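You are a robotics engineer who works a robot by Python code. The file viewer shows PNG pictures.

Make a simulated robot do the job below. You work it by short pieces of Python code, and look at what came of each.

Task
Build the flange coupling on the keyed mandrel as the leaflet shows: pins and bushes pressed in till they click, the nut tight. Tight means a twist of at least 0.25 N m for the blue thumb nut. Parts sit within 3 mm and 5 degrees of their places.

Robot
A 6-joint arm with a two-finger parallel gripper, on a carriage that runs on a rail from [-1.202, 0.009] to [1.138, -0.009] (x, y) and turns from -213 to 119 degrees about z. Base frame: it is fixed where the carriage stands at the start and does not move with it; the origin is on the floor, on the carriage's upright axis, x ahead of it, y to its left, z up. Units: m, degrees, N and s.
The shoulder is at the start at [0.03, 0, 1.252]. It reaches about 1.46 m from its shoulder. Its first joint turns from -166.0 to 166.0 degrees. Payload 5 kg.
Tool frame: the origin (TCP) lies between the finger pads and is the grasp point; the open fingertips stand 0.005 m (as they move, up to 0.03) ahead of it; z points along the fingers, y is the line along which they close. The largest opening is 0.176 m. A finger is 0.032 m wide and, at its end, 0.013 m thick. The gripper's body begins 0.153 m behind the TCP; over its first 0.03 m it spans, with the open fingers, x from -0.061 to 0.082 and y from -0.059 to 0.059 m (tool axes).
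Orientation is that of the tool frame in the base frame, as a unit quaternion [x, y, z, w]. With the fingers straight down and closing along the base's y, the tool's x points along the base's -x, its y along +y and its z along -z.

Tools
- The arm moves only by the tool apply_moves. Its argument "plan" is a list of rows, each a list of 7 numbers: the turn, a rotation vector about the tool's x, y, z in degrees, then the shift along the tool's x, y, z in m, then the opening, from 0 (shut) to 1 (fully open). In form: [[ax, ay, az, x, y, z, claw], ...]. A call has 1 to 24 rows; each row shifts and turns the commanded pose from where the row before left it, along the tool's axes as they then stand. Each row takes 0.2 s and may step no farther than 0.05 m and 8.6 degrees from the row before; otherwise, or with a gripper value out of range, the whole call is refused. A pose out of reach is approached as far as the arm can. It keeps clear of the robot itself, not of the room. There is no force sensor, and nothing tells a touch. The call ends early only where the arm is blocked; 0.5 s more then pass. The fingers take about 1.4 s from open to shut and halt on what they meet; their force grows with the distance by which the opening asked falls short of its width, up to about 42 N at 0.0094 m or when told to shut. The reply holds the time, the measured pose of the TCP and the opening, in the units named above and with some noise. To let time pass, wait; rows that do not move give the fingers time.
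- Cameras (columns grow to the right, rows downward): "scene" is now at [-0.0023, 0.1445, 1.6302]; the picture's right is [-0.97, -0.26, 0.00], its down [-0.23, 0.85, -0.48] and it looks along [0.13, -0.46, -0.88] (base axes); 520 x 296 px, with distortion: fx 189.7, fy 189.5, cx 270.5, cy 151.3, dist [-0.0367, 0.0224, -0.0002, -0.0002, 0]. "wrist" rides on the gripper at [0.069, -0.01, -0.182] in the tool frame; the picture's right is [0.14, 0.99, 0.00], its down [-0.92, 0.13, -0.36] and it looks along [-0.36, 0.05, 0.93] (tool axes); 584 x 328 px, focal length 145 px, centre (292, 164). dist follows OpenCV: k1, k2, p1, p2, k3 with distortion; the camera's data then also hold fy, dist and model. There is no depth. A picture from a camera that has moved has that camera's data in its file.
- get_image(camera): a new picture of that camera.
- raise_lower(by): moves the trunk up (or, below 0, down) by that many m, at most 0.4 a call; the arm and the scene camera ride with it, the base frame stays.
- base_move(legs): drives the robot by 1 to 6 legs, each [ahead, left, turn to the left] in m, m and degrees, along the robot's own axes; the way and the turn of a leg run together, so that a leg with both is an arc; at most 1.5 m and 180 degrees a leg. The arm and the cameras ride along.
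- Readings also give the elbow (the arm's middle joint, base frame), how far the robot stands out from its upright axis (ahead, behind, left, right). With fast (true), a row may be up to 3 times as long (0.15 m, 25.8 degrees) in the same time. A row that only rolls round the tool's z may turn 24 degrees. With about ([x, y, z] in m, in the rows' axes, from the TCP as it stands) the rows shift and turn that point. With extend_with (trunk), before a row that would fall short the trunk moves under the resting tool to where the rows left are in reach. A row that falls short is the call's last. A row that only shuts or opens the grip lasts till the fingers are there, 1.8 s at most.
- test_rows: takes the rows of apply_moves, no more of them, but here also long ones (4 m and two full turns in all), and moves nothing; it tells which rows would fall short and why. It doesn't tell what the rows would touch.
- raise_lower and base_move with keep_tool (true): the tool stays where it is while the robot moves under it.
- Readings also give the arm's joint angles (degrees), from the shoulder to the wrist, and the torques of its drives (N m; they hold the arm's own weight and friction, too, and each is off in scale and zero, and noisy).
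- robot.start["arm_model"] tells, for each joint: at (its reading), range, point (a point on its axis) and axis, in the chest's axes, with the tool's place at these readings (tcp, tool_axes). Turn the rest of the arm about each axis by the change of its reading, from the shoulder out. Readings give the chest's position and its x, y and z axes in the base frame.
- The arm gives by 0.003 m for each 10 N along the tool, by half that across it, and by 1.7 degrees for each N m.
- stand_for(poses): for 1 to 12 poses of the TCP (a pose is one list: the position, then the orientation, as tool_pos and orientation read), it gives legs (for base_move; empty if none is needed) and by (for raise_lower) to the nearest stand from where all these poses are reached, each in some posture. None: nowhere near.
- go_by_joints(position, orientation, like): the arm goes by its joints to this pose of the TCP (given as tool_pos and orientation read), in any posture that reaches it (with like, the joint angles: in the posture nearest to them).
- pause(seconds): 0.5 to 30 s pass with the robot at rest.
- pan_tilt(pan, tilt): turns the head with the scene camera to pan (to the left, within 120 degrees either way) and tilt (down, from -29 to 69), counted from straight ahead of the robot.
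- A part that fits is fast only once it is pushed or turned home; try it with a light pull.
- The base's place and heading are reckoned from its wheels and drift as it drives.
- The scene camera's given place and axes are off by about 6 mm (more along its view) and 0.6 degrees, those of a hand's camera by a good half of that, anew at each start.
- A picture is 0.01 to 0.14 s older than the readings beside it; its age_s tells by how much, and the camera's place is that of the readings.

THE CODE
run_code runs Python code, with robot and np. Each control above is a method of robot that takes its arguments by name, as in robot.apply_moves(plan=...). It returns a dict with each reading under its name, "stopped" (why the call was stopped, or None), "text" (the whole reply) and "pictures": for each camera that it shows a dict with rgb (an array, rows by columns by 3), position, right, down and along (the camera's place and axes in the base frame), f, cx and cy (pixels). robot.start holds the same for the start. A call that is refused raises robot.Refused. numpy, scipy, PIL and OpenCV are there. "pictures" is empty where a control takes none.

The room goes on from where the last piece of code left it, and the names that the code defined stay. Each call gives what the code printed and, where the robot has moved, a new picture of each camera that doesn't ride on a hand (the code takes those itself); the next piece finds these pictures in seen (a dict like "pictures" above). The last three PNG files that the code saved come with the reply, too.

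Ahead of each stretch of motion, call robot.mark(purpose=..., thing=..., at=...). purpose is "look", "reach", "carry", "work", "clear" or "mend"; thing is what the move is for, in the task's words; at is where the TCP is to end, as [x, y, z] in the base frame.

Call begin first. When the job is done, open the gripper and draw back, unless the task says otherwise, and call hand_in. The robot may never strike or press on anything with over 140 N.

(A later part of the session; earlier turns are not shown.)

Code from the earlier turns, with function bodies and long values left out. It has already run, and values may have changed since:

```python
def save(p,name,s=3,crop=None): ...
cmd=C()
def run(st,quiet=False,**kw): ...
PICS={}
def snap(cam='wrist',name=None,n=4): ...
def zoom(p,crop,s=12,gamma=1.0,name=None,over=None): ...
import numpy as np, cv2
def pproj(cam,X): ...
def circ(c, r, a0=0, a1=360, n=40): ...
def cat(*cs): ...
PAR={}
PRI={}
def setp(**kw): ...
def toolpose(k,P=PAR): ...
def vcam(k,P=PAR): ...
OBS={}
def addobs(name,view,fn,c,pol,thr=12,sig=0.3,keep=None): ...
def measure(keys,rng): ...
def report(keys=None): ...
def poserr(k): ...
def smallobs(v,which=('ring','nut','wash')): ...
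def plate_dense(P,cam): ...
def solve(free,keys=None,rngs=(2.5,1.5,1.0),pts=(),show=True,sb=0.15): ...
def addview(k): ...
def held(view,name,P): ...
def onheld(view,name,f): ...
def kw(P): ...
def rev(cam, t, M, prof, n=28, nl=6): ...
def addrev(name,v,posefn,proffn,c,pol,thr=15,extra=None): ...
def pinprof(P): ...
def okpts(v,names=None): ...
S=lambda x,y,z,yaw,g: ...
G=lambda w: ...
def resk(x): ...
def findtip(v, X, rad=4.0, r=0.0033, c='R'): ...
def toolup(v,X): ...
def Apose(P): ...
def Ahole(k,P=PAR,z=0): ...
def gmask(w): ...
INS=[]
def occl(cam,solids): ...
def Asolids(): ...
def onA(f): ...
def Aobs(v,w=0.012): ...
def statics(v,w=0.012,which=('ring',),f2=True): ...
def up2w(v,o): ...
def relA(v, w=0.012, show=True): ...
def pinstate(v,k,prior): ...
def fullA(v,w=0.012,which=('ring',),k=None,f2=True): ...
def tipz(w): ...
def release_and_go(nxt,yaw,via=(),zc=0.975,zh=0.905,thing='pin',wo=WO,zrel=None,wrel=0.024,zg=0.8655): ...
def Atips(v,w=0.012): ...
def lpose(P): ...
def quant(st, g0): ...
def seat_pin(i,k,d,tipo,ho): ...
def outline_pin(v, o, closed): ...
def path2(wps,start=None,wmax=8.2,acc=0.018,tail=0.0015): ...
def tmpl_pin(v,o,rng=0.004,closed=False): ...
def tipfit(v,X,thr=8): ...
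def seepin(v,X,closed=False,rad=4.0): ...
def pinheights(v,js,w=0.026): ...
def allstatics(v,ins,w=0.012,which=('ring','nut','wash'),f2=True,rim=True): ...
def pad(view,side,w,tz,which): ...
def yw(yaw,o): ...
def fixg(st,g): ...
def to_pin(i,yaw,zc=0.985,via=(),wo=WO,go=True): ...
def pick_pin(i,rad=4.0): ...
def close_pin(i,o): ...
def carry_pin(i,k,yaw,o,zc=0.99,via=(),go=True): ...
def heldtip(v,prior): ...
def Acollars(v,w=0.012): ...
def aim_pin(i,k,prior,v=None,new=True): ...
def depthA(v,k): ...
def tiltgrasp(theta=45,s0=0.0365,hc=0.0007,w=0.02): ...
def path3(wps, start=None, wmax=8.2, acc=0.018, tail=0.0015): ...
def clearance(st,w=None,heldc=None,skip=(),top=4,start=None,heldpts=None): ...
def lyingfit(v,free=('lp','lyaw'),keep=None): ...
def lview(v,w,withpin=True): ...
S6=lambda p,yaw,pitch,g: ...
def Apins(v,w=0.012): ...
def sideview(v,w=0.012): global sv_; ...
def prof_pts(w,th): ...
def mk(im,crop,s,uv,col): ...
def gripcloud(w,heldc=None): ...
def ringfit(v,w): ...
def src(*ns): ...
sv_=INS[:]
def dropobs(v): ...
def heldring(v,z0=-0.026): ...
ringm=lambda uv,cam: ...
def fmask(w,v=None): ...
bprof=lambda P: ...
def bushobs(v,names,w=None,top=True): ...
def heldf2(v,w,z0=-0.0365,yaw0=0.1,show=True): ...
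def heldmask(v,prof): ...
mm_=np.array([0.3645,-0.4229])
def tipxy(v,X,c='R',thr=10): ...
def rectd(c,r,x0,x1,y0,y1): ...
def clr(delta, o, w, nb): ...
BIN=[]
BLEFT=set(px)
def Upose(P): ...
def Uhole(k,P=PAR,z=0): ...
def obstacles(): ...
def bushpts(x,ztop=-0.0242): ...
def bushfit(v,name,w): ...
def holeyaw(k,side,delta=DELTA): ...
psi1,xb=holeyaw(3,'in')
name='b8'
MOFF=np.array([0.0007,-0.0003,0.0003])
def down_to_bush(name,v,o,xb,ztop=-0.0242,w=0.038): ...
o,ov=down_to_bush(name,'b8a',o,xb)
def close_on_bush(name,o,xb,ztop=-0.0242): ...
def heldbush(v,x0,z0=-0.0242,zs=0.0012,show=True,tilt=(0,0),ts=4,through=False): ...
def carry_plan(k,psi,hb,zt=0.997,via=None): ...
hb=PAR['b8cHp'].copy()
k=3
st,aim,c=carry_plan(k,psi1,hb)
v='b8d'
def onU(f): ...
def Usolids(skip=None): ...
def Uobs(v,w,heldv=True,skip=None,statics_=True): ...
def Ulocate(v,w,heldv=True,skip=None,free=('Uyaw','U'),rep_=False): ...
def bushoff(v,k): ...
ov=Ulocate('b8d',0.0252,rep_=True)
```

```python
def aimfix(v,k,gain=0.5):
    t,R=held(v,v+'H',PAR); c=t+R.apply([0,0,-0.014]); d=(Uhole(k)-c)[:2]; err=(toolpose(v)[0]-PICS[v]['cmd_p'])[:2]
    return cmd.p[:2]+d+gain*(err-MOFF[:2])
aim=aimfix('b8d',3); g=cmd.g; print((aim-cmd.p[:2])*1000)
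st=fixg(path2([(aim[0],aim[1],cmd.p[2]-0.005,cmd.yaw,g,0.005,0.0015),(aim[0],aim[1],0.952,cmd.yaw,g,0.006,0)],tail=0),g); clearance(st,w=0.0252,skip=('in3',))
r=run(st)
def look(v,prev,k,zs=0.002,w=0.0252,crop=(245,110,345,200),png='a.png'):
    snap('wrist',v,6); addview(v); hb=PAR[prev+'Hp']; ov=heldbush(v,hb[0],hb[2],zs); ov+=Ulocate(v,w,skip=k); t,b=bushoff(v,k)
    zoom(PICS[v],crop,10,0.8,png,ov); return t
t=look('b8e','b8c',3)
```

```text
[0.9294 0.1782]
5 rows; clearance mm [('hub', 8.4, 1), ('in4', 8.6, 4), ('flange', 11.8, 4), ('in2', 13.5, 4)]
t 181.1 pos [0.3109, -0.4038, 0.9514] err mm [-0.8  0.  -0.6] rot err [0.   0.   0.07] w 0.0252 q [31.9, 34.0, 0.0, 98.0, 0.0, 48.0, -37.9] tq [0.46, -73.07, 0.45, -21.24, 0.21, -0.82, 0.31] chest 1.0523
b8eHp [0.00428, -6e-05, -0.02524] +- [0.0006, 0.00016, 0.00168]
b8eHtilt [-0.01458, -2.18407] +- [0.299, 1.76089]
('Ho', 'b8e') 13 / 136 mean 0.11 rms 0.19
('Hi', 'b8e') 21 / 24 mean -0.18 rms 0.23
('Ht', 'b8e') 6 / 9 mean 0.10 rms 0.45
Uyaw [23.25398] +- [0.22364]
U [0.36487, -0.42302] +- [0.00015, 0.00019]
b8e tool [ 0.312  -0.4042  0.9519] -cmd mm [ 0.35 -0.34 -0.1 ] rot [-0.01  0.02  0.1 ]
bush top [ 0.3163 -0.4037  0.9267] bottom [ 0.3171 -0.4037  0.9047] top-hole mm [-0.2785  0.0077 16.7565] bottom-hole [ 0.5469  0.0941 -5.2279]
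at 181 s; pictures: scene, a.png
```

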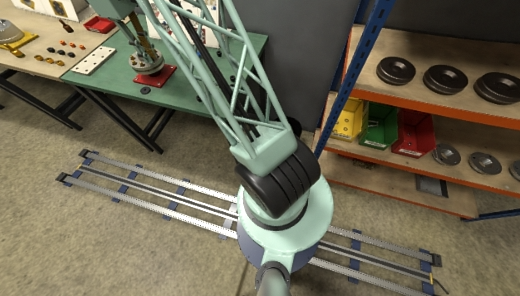

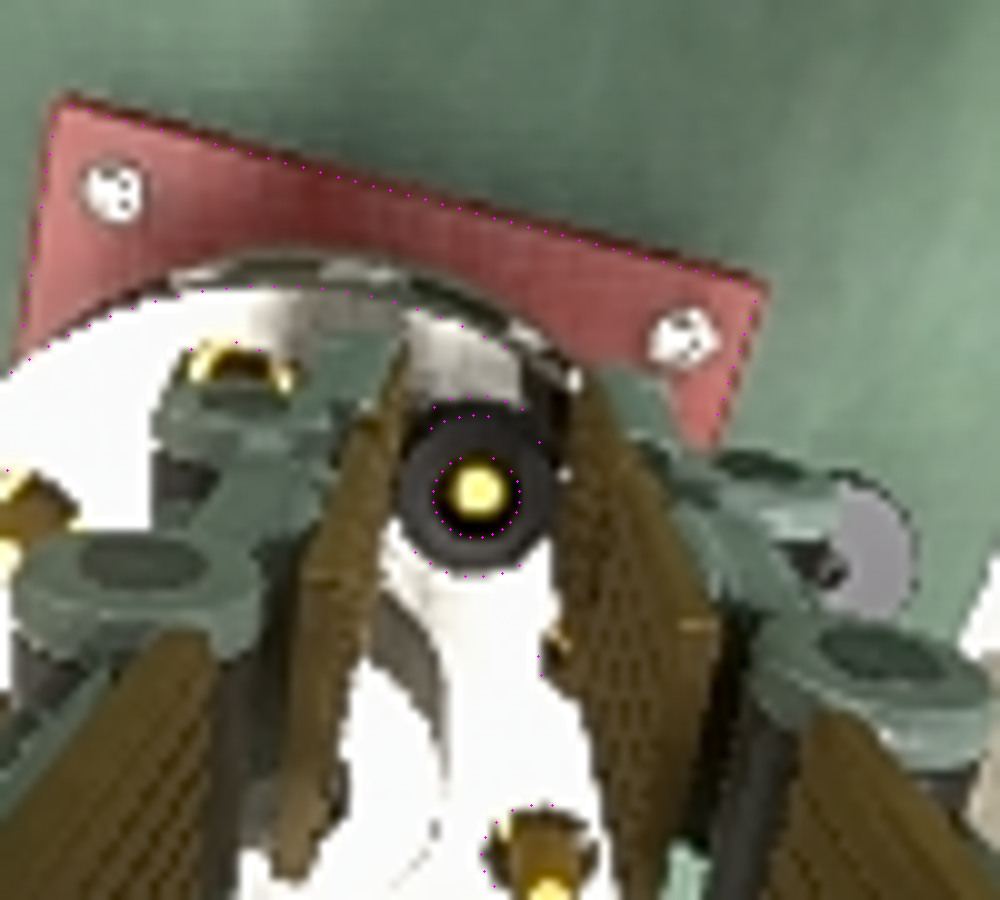

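```python
robot.mark(purpose='work',thing='bush',at=[float(aim[0]),float(aim[1]),0.946])
gs=G(0.012)
r=run([S(aim[0],aim[1],z,cmd.yaw,gs) for z in (0.950,0.947,0.9445,0.943)])
def tipgap(v):
    # pin tip against the bore's centre, along the view: tells the tip's height over the bush top
    t,R=held(v,v+'H',PAR); q,n=tipxy(v,np.array([t[0],t[1],t[2]])); c=vcam(v)[0]; u=(t-c)[:2]; L=np.linalg.norm(u); u/=L
    d=(q-t[:2])@u; h=d/L*(c[2]-t[2]); print('tip over top mm %.1f  side %.2f n %d'%(h*1000,np.cross(u,q-t[:2])*1000,n)); return h
tipgap('b8e')
t=look('b8f','b8c',3); tipgap('b8f')
```

```text
t 182.1 pos [0.3119, -0.404, 0.9454] err mm [ 0.2 -0.2  2.4] rot err [-0.1  -0.24 -0.04] w 0.0252 q [31.9, 34.3, 0.0, 98.4, 0.0, 47.2, -37.9] tq [-1.41, -66.11, 0.26, -20.11, 0.7, -1.79, 0.21] chest 1.0524
tip over top mm -2.7  side 0.33 n 16
b8fHp [0.00482, 4e-05, -0.02512] +- [0.00059, 0.00015, 0.00167]
b8fHtilt [-0.00174, 2.16516] +- [0.29732, 1.07257]
('Ho', 'b8f') 17 / 136 mean 0.21 rms 0.26
('Hi', 'b8f') 24 / 24 mean -0.13 rms 0.19
('Ht', 'b8f') 9 / 9 mean -0.35 rms 0.55
Uyaw [23.32873] +- [0.22764]
U [0.36481, -0.42316] +- [0.00018, 0.00019]
b8f tool [ 0.312  -0.4042  0.9458] -cmd mm [ 0.27 -0.42  2.84] rot [-0.1  -0.19  0.05]
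bush top [ 0.3168 -0.4037  0.9207] bottom [ 0.3161 -0.4038  0.8987] top-hole mm [ 0.3334  0.255  10.831 ] bottom-hole [ -0.4183   0.1236 -11.1558]
tip over top mm 1.7  side 0.32 n 16
at 182 s; pictures: scene, a.png
```

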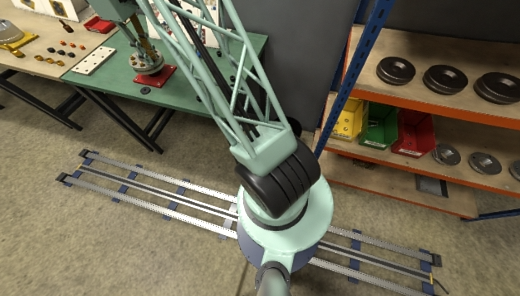

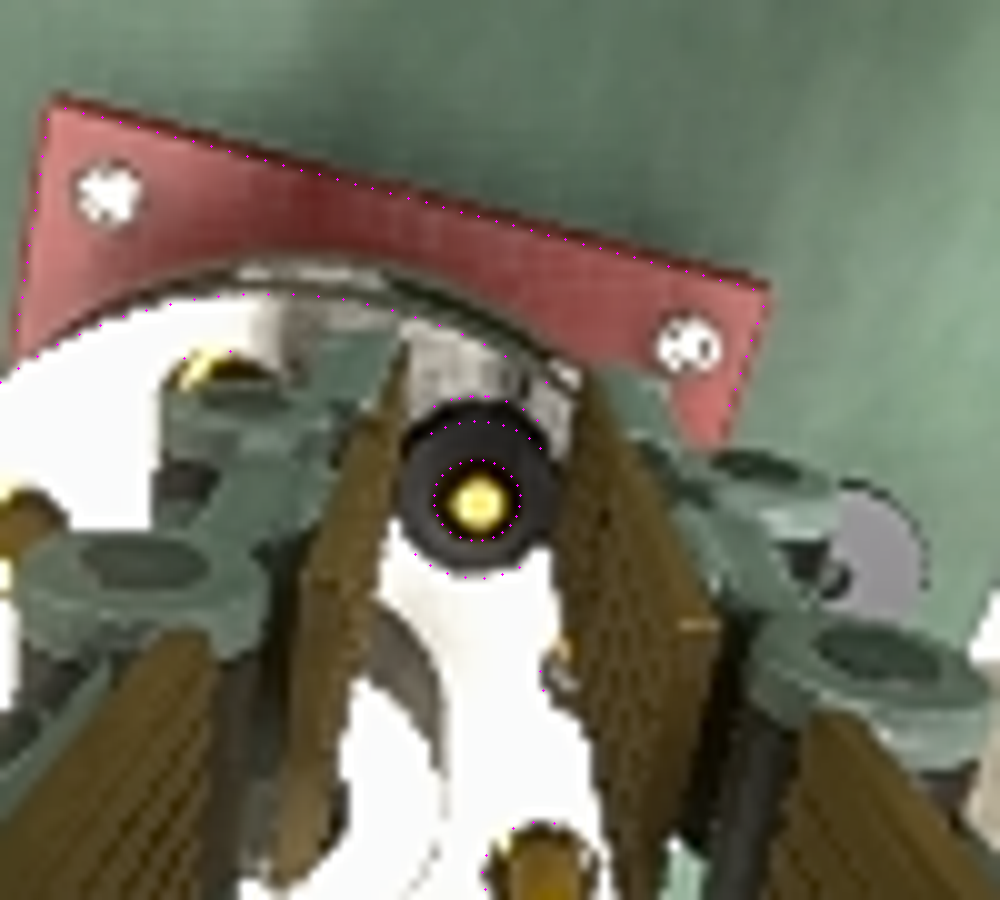

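```python
r=run([S(aim[0],aim[1],z,cmd.yaw,gs) for z in (0.940,0.937,0.935)])
t=look('b8g','b8c',3); tipgap('b8g')
```

```text
t 182.9 pos [0.3114, -0.4042, 0.9453] err mm [-0.3 -0.4 10.3] rot err [-0.32 -0.36 -0.04] w 0.0252 q [31.8, 34.3, 0.0, 98.6, -0.2, 46.7, -37.7] tq [-1.09, -48.36, -0.49, -15.42, 0.96, -3.35, 0.12] chest 1.0535
b8gHp [0.0049, 4e-05, -0.02524] +- [0.00059, 0.00016, 0.00167]
b8gHtilt [0.00221, 2.29344] +- [0.29694, 1.012]
('Ho', 'b8g') 18 / 136 mean 0.22 rms 0.25
('Hi', 'b8g') 23 / 24 mean -0.18 rms 0.26
('Ht', 'b8g') 9 / 9 mean -0.34 rms 0.48
Uyaw [23.24827] +- [0.22893]
U [0.36471, -0.42304] +- [0.00018, 0.00019]
b8g tool [ 0.3115 -0.4041  0.9446] -cmd mm [-0.15 -0.24  9.63] rot [-0.36 -0.31  0.04]
bush top [ 0.3165 -0.4036  0.9194] bottom [ 0.3158 -0.4039  0.8974] top-hole mm [0.1248 0.1418 9.5126] bottom-hole [ -0.6314  -0.0921 -12.4732]
tip over top mm 3.6  side -0.12 n 16
at 183 s; pictures: scene, a.png
```

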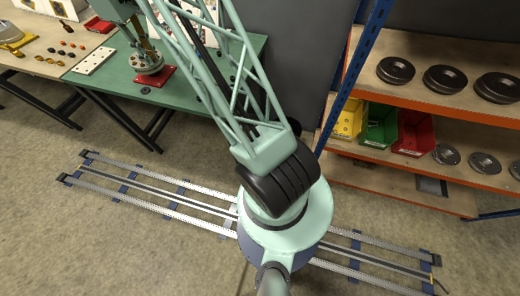

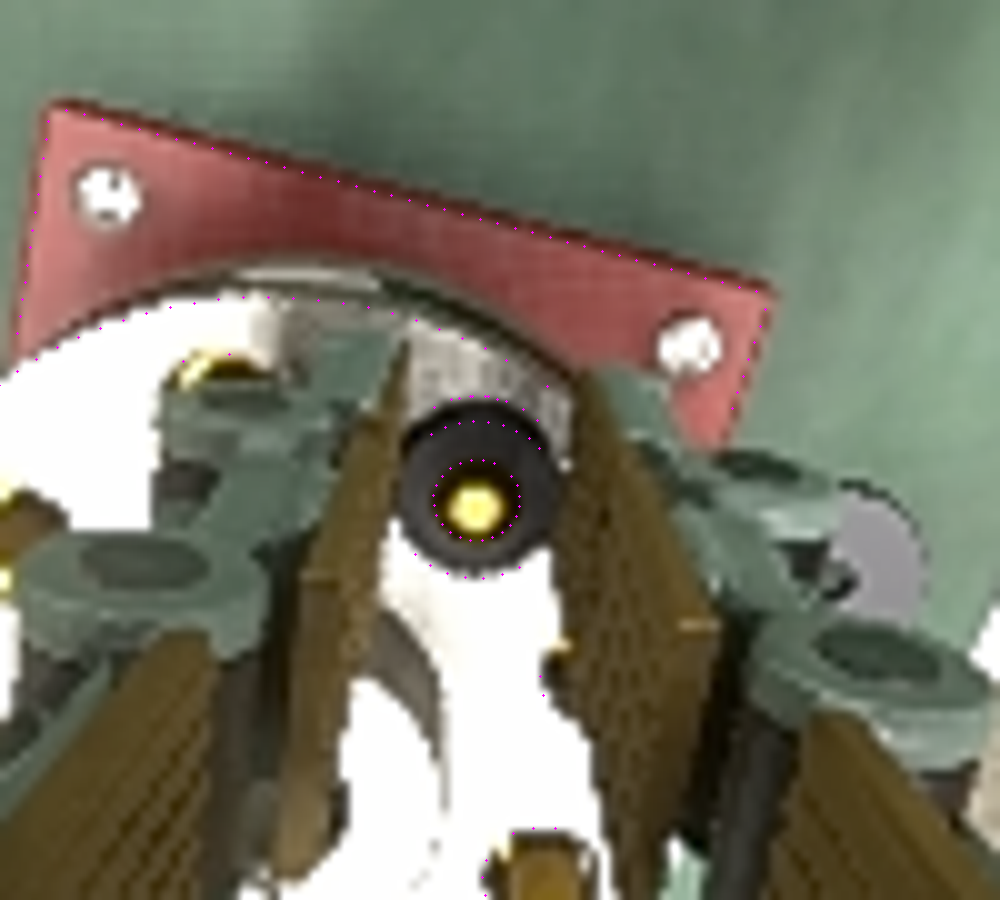

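```python
r=run([S(aim[0],aim[1],z,cmd.yaw,gs) for z in (0.942,0.9465,0.9485)])
t=look('b8h','b8c',3); tipgap('b8h')
```

```text
t 183.7 pos [0.3117, -0.404, 0.9465] err mm [ 0.  -0.2 -2. ] rot err [ 0.1   0.35 -0.05] w 0.0252 q [31.9, 34.4, 0.0, 97.9, 0.0, 48.0, -37.8] tq [0.5, -80.8, -0.05, -23.04, 0.54, -0.68, 0.23] chest 1.0523
b8hHp [0.00495, 7e-05, -0.02533] +- [0.0006, 0.00016, 0.00167]
b8hHtilt [-0.00153, 2.6653] +- [0.29691, 1.00233]
('Ho', 'b8h') 18 / 136 mean 0.20 rms 0.25
('Hi', 'b8h') 23 / 24 mean -0.13 rms 0.18
('Ht', 'b8h') 8 / 9 mean -0.25 rms 0.53
Uyaw [23.19247] +- [0.22308]
U [0.36495, -0.42298] +- [0.00015, 0.00018]
b8h tool [ 0.3125 -0.404   0.9461] -cmd mm [ 0.77 -0.21 -2.38] rot [0.17 0.38 0.04]
bush top [ 0.3172 -0.4033  0.9208] bottom [ 0.316  -0.4034  0.8988] top-hole mm [ 0.523   0.3221 10.8523] bottom-hole [ -0.638    0.2716 -11.117 ]
tip over top mm 1.0  side 0.31 n 16
at 184 s; pictures: scene, a.png
```

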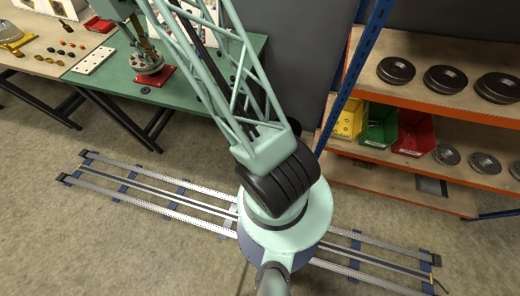

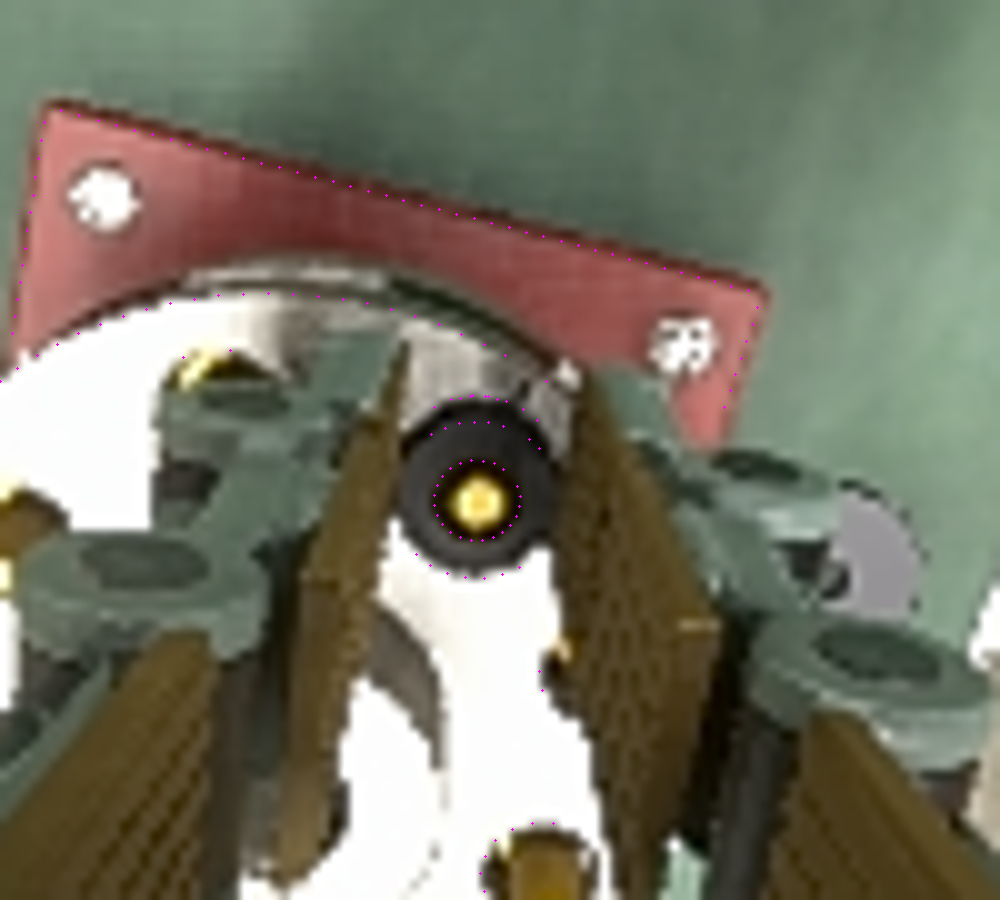

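```python
def leave_and_reach(kprev,name,psi,xb,via=None,zt=0.985,wopen=0.031,shift=(0,0)):
    p0=cmd.p.copy(); p0[:2]+=shift; zr=toolpose(lastv)[0][2]-0.0003; go=G(wopen)
    tg=PAR[name]-yw(psi,[xb,0,0])[:2]-MOFF[:2]
    st0=[S(p0[0],p0[1],zr,cmd.yaw,go)]*2
    mid=p0[:2]+0.4*(tg-p0[:2]) if via is None else np.array(via)
    st=path2([(p0[0],p0[1],zt,cmd.yaw,go,0.025,0.014),(mid[0],mid[1],zt,cmd.yaw+0.45*(psi-cmd.yaw),G(0.038),0.045,0.04),(tg[0],tg[1],0.935,psi,G(0.038),0.045,0.028),(tg[0],tg[1],0.890,psi,G(0.038),0.025,0)],start=st0[-1])
    st=quant(st,go); c=clearance(st,start=st0[-1],skip=(f'bush{kprev}',)); c2=clearance(st[1:],start=st[0])
    return st0,st,tg,min(c,c2)
def go_leave(st0,st,tg,name,wopen=0.031):
    robot.mark(purpose='clear',thing='bush',at=[float(st0[0][0]),float(st0[0][1]),0.98])
    r=run(st0); assert r['gripper_width']>wopen-0.002
    snap('wrist',name+'z',4); addview(name+'z')
    robot.mark(purpose='reach',thing='bush',at=[float(tg[0]),float(tg[1]),0.864])
    r=run(st); v=name+'a'; snap('wrist',v,4); addview(v); return bushfit(v,name,0.038)
BIN.append(3); lastv='b8h'; name='b7'; k=4; psi,xb=holeyaw(k,'in')
st0,st,tg,c=leave_and_reach(3,name,psi,xb); assert c>0.002
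o,ov=go_leave(st0,st,tg,name)
zoom(PICS[name+'z'],(245,110,345,200),10,0.8,'a.png'); save(PICS[name+'a'],'b.png',2.5)
```

```text
11 rows; clearance mm [('in4', 5.5, 0), ('flange', 8.1, 0), ('hub', 8.4, 0), ('in3', 9.1, 0)]
10 rows; clearance mm [('hub', 9.8, 0), ('in4', 13.1, 0), ('bush3', 14.1, 0), ('in3', 14.3, 0)]
t 184.5 pos [0.3137, -0.4048, 0.9454] err mm [ 2.  -1.  -0.4] rot err [-0.34 -0.02 -0.04] w 0.0312 q [31.7, 34.4, 0.0, 98.3, -0.4, 47.3, -37.4] tq [1.32, -75.49, -0.04, -21.91, 0.22, -1.07, 0.33] chest 1.0525
t 187.1 pos [0.0741, -0.3328, 0.8872] err mm [-0.9 -1.6 -2.8] rot err [0.1  0.05 0.19] w 0.0378 q [38.5, 24.0, 0.0, 131.1, 0.0, 25.1, -89.7] tq [0.68, -54.18, -0.18, -16.17, 0.4, -0.71, 0.19] chest 1.0525
('bob7', 'b7a') 42 / 136 mean -0.08 rms 0.27
('bib7', 'b7a') 20 / 20 mean 0.05 rms 0.12
b7 top in tool mm [  4.7024  -0.8991 -47.1612] seen-old [-0.0498 -0.343 ]
at 187 s; pictures: scene, a.png, b.png
```

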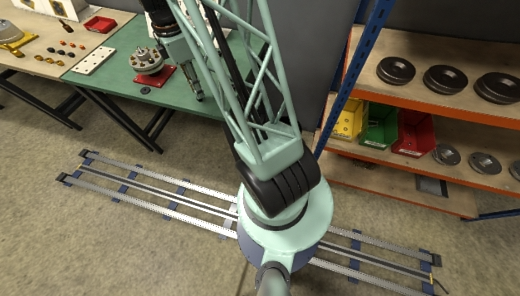

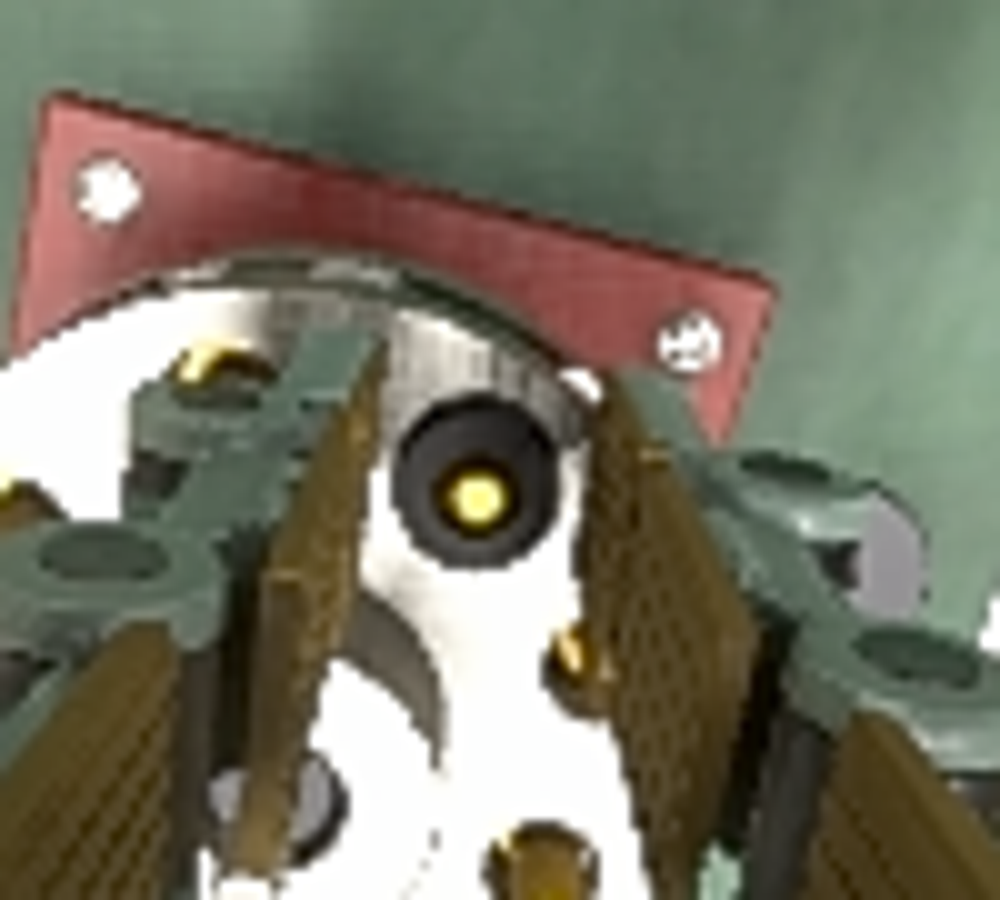

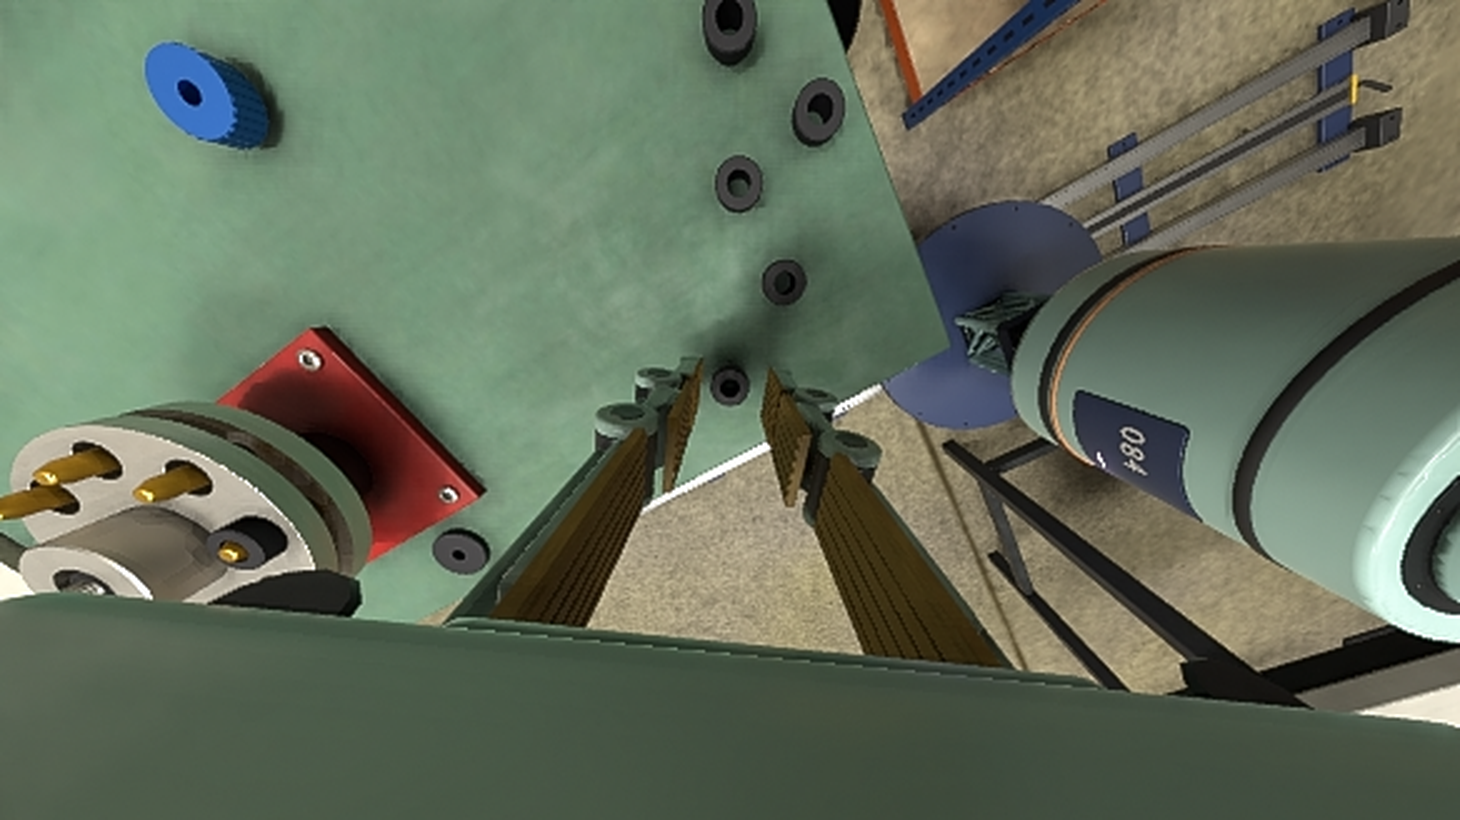

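```python
v='b7a'; Uobs(v,0.038,heldv=False,skip=3); PRI[v+'t']=(np.zeros(3),0.002)
ks=[k_ for k_ in OBS if k_[1]==v]
for k_ in ks:
    if k_[0] in('Urim','Uholes'): 
        kp=OBS[k_]['keep']; OBS[k_]['keep']=lambda uv,X,cam,kp=kp:kp(uv,X,cam)&(uv[:,1]<226)
PRI['zU']=(np.array([0.9099]),0.001)
solve([v+'t',v+'r','U','zU','Uyaw'],ks,(3,1.5,1)); report(ks)
cam=vcam(v); H=Uhole(3)
zoom(PICS[v],(60,185,130,245),14,0.6,'a.png',[pproj(cam,circ(H+[0,0,z_],0.0126,n=60)[0]) for z_ in (0,0.010)])
zoom(PICS[v],(0,140,160,250),7,0.8,'b.png',okpts(v))
zoom(PICS[v],(60,185,130,245),14,0.6,'c.png')
```

```text
b7at [-0.00012, 9e-05, 0.00055] +- [7e-05, 5e-05, 0.00014]
b7ar [0.3067, 0.01503, 0.05283] +- [0.0368, 0.03232, 0.0131]
U [0.3645, -0.42312] +- [0.00028, 0.00013]
zU [0.91035] +- [0.00018]
Uyaw [23.3246] +- [0.14338]
('Urim', 'b7a') 56 / 120 mean 0.04 rms 0.17
('Uholes', 'b7a') 38 / 126 mean 0.03 rms 0.23
('plate', 'b7a') 72 / 160 mean 0.14 rms 0.25
('nuto', 'b7a') 38 / 40 mean -0.07 rms 0.35
('bob3', 'b7a') 35 / 136 mean -0.20 rms 0.27
('bib3', 'b7a') 14 / 20 mean -0.10 rms 0.20
('bob4', 'b7a') 47 / 136 mean -0.10 rms 0.20
('bib4', 'b7a') 17 / 20 mean -0.07 rms 0.17
('bob5', 'b7a') 44 / 136 mean -0.22 rms 0.31
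('bib5', 'b7a') 18 / 20 mean -0.06 rms 0.14
('bob6', 'b7a') 44 / 136 mean -0.10 rms 0.19
('bib6', 'b7a') 20 / 20 mean -0.04 rms 0.18
('bob7', 'b7a') 43 / 136 mean -0.10 rms 0.30
('bib7', 'b7a') 20 / 20 mean 0.04 rms 0.12
at 187 s; pictures: a.png, b.png, c.png
```

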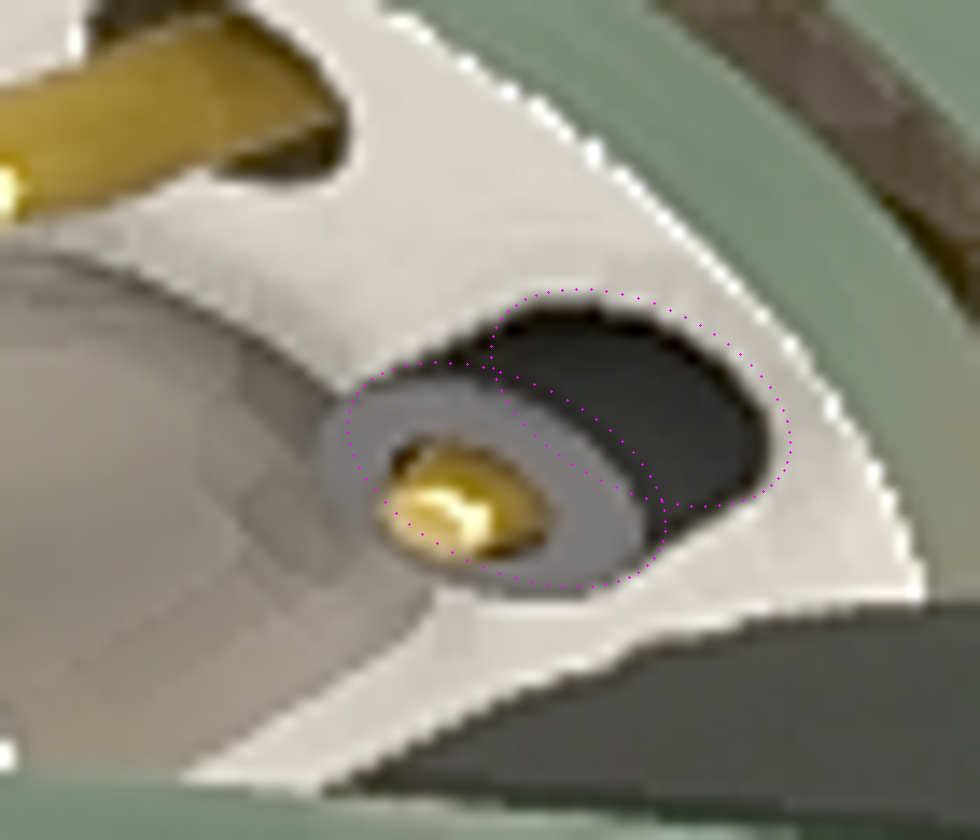

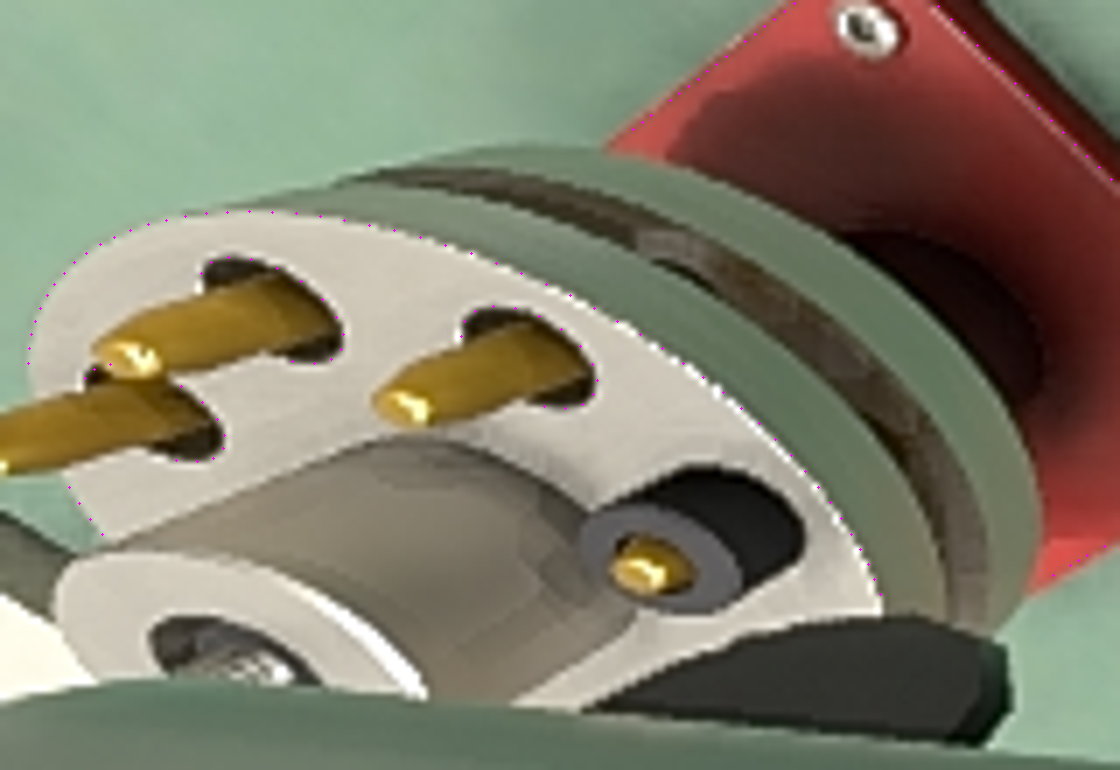

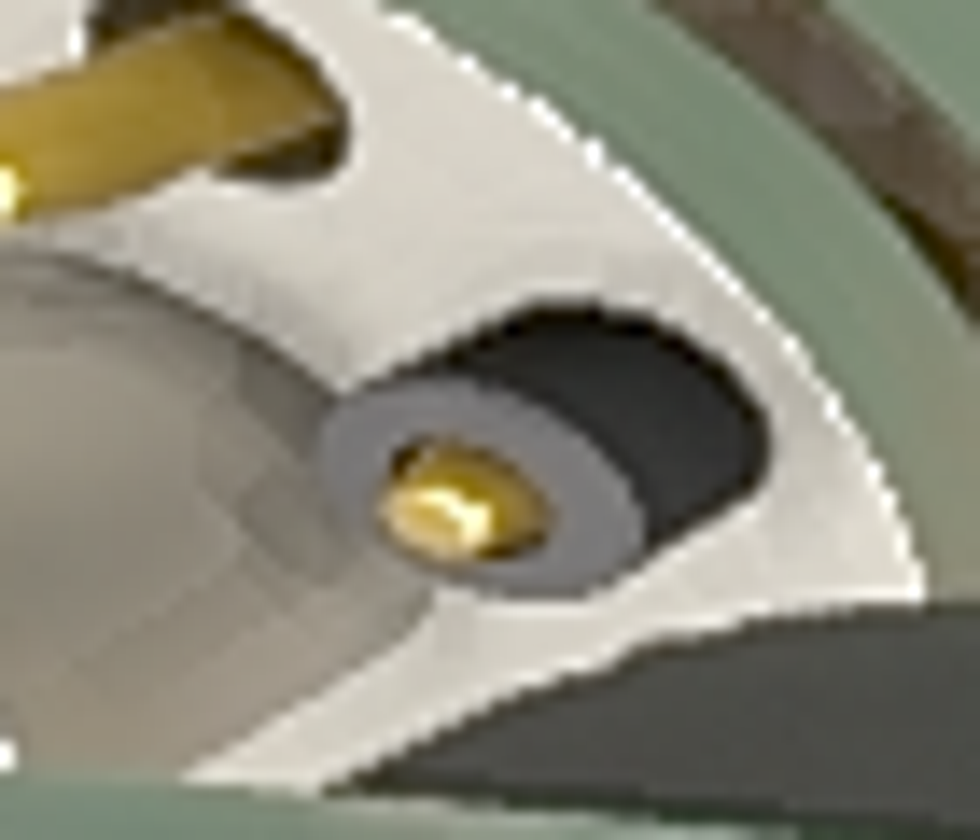

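```python
v='b7a'; setp(_b=[0,0,0.001,0.010]); PRI['_b']=(np.array([0,0,0.001,0.0105]),np.array([0.0003,0.0003,0.003,0.003]))
def seatfit(v,k,extra=None,show=True):
    setp(_b=[0,0,0.001,0.010])
    pose=lambda P:(Uhole(k,P)+P['_b'][:3],np.eye(3)); so=Usolids(k)[1:]
    addrev('sb',v,pose,lambda P:[(P['bs'][2],0),(P['bs'][2],P['_b'][3])],'G',1,25,extra); OBS[('sb',v)]['sb']=0.25
    solve(['_b'],[('sb',v)],(3,1.5,1),show=show); report([('sb',v)]); ov=okpts(v,('sb',)); OBS.pop(('sb',v)); return ov
ov=seatfit(v,3); zoom(PICS[v],(60,185,130,245),14,0.6,'a.png',ov); dropobs(v)
# pins as seen from the ring's place
INS[:]=sv_
for v in ('R0','R1'):
    for k_ in [k_ for k_ in OBS if k_[1]==v and k_[0][:2]=='Ac']: OBS.pop(k_)
    fm=fmask({'R0':0.075,'R1':0.064}[v],v)
    for j in range(8):
        oth=[s for q,s in zip([None]+INS,Asolids()) if q!=j]; setp(_p=[0,0,0]); PRI['_p']=(np.zeros(3),np.array([0.0003,0.0003,0.004]))
        addrev('pp',v,lambda P,j=j:(Ahole(j,P)-[0,0,0.011]+P['_p'],np.eye(3)),lambda P:pinprof(P)[2:],'B',1,20,lambda uv,X,cam,oth=oth:fm(uv)&~occl(cam,oth)(uv)); OBS[('pp',v)]['sb']=0.3
        measure([('pp',v)],2)
        if OBS[('pp',v)]['ok'].sum()>25:
            solve(['_p'],[('pp',v)],(2,1.5,1),show=False); print(v,j,OBS[('pp',v)]['ok'].sum(),np.round(PAR['_p']*1000,2))
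        OBS.pop(('pp',v))
print(pinprof(PAR))
zoom(PICS['R0'],(70,0,190,120),8,0.9,'b.png'); zoom(PICS['F0'],(0,120,110,245),8,0.9,'c.png')
```

```text
_b [0.0, -9e-05, 0.00109, 0.01122] +- [0.0003, 9e-05, 0.00022, 0.00026]
('sb', 'b7a') 37 / 68 mean 0.09 rms 0.18
R1 3 28 [ 0.12 -0.02  1.4 ]
[(np.float64(0.0048), 0), (np.float64(0.0058), 0.002), (np.float64(0.0058), np.float64(0.011)), (np.float64(0.009), np.float64(0.011)), (np.float64(0.009), np.float64(0.016)), (np.float64(0.006), np.float64(0.016)), (np.float64(0.006), np.float64(0.0405)), (np.float64(0.0036), np.float64(0.0455))]
at 187 s; pictures: a.png, b.png, c.png
```

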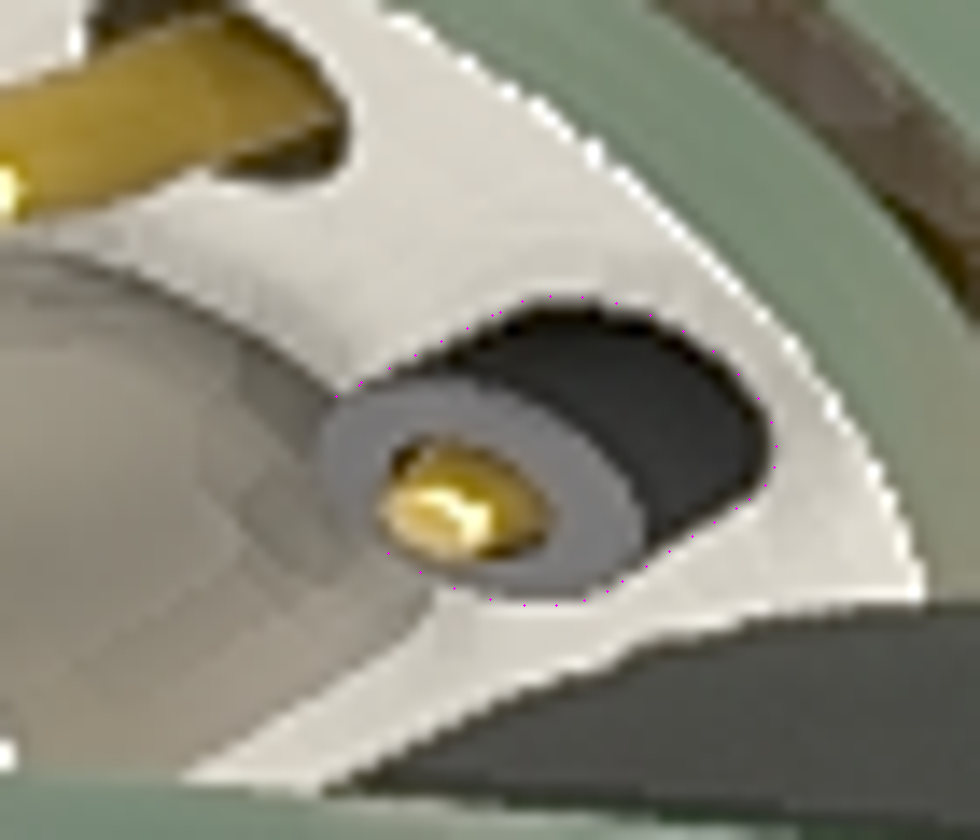

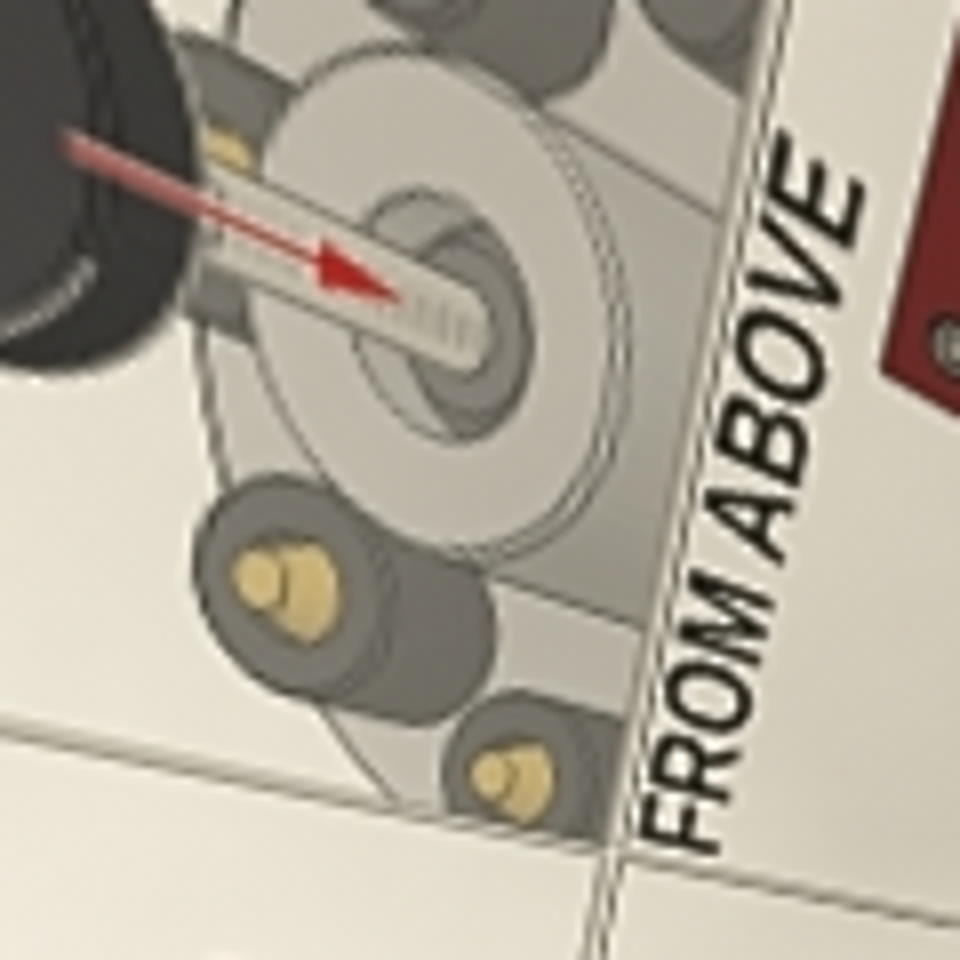

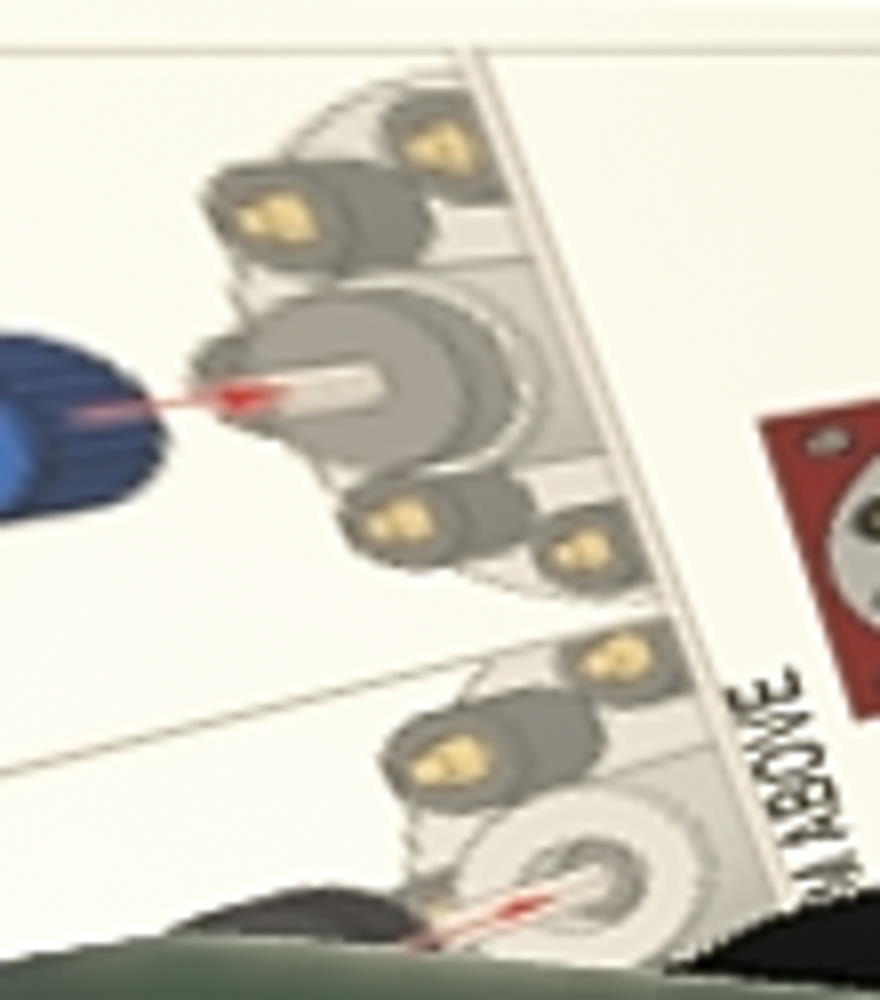

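```python
v='b7a'; cam=vcam(v)
ov=[pproj(cam,rev(cam,Ahole(j)-[0,0,0.011],np.eye(3),[(0.006,0.031)]+pinprof(PAR)[6:],n=24)[0]) for j in (3,4,5,6)]
zoom(PICS[v],(0,170,110,235),11,0.9,'a.png',ov)
for v,crop,nm in (('R0',(315,170,440,270),'b.png'),('R1',(330,180,470,290),'c.png')):
    cam=vcam(v); ov=[pproj(cam,rev(cam,Ahole(j)-[0,0,0.011],np.eye(3),pinprof(PAR)[3:],n=16)[0]) for j in range(8)]
    zoom(PICS[v],crop,9,1.0,nm,ov)
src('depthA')
```

```text
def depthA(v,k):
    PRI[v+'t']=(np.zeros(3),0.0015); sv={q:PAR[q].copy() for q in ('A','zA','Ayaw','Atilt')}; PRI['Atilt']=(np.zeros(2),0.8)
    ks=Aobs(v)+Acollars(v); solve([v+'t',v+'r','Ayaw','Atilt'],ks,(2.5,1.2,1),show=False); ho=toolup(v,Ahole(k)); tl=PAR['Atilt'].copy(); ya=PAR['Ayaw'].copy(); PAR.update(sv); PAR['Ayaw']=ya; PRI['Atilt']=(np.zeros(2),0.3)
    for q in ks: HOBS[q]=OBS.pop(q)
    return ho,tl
at 187 s; pictures: a.png, b.png, c.png
```

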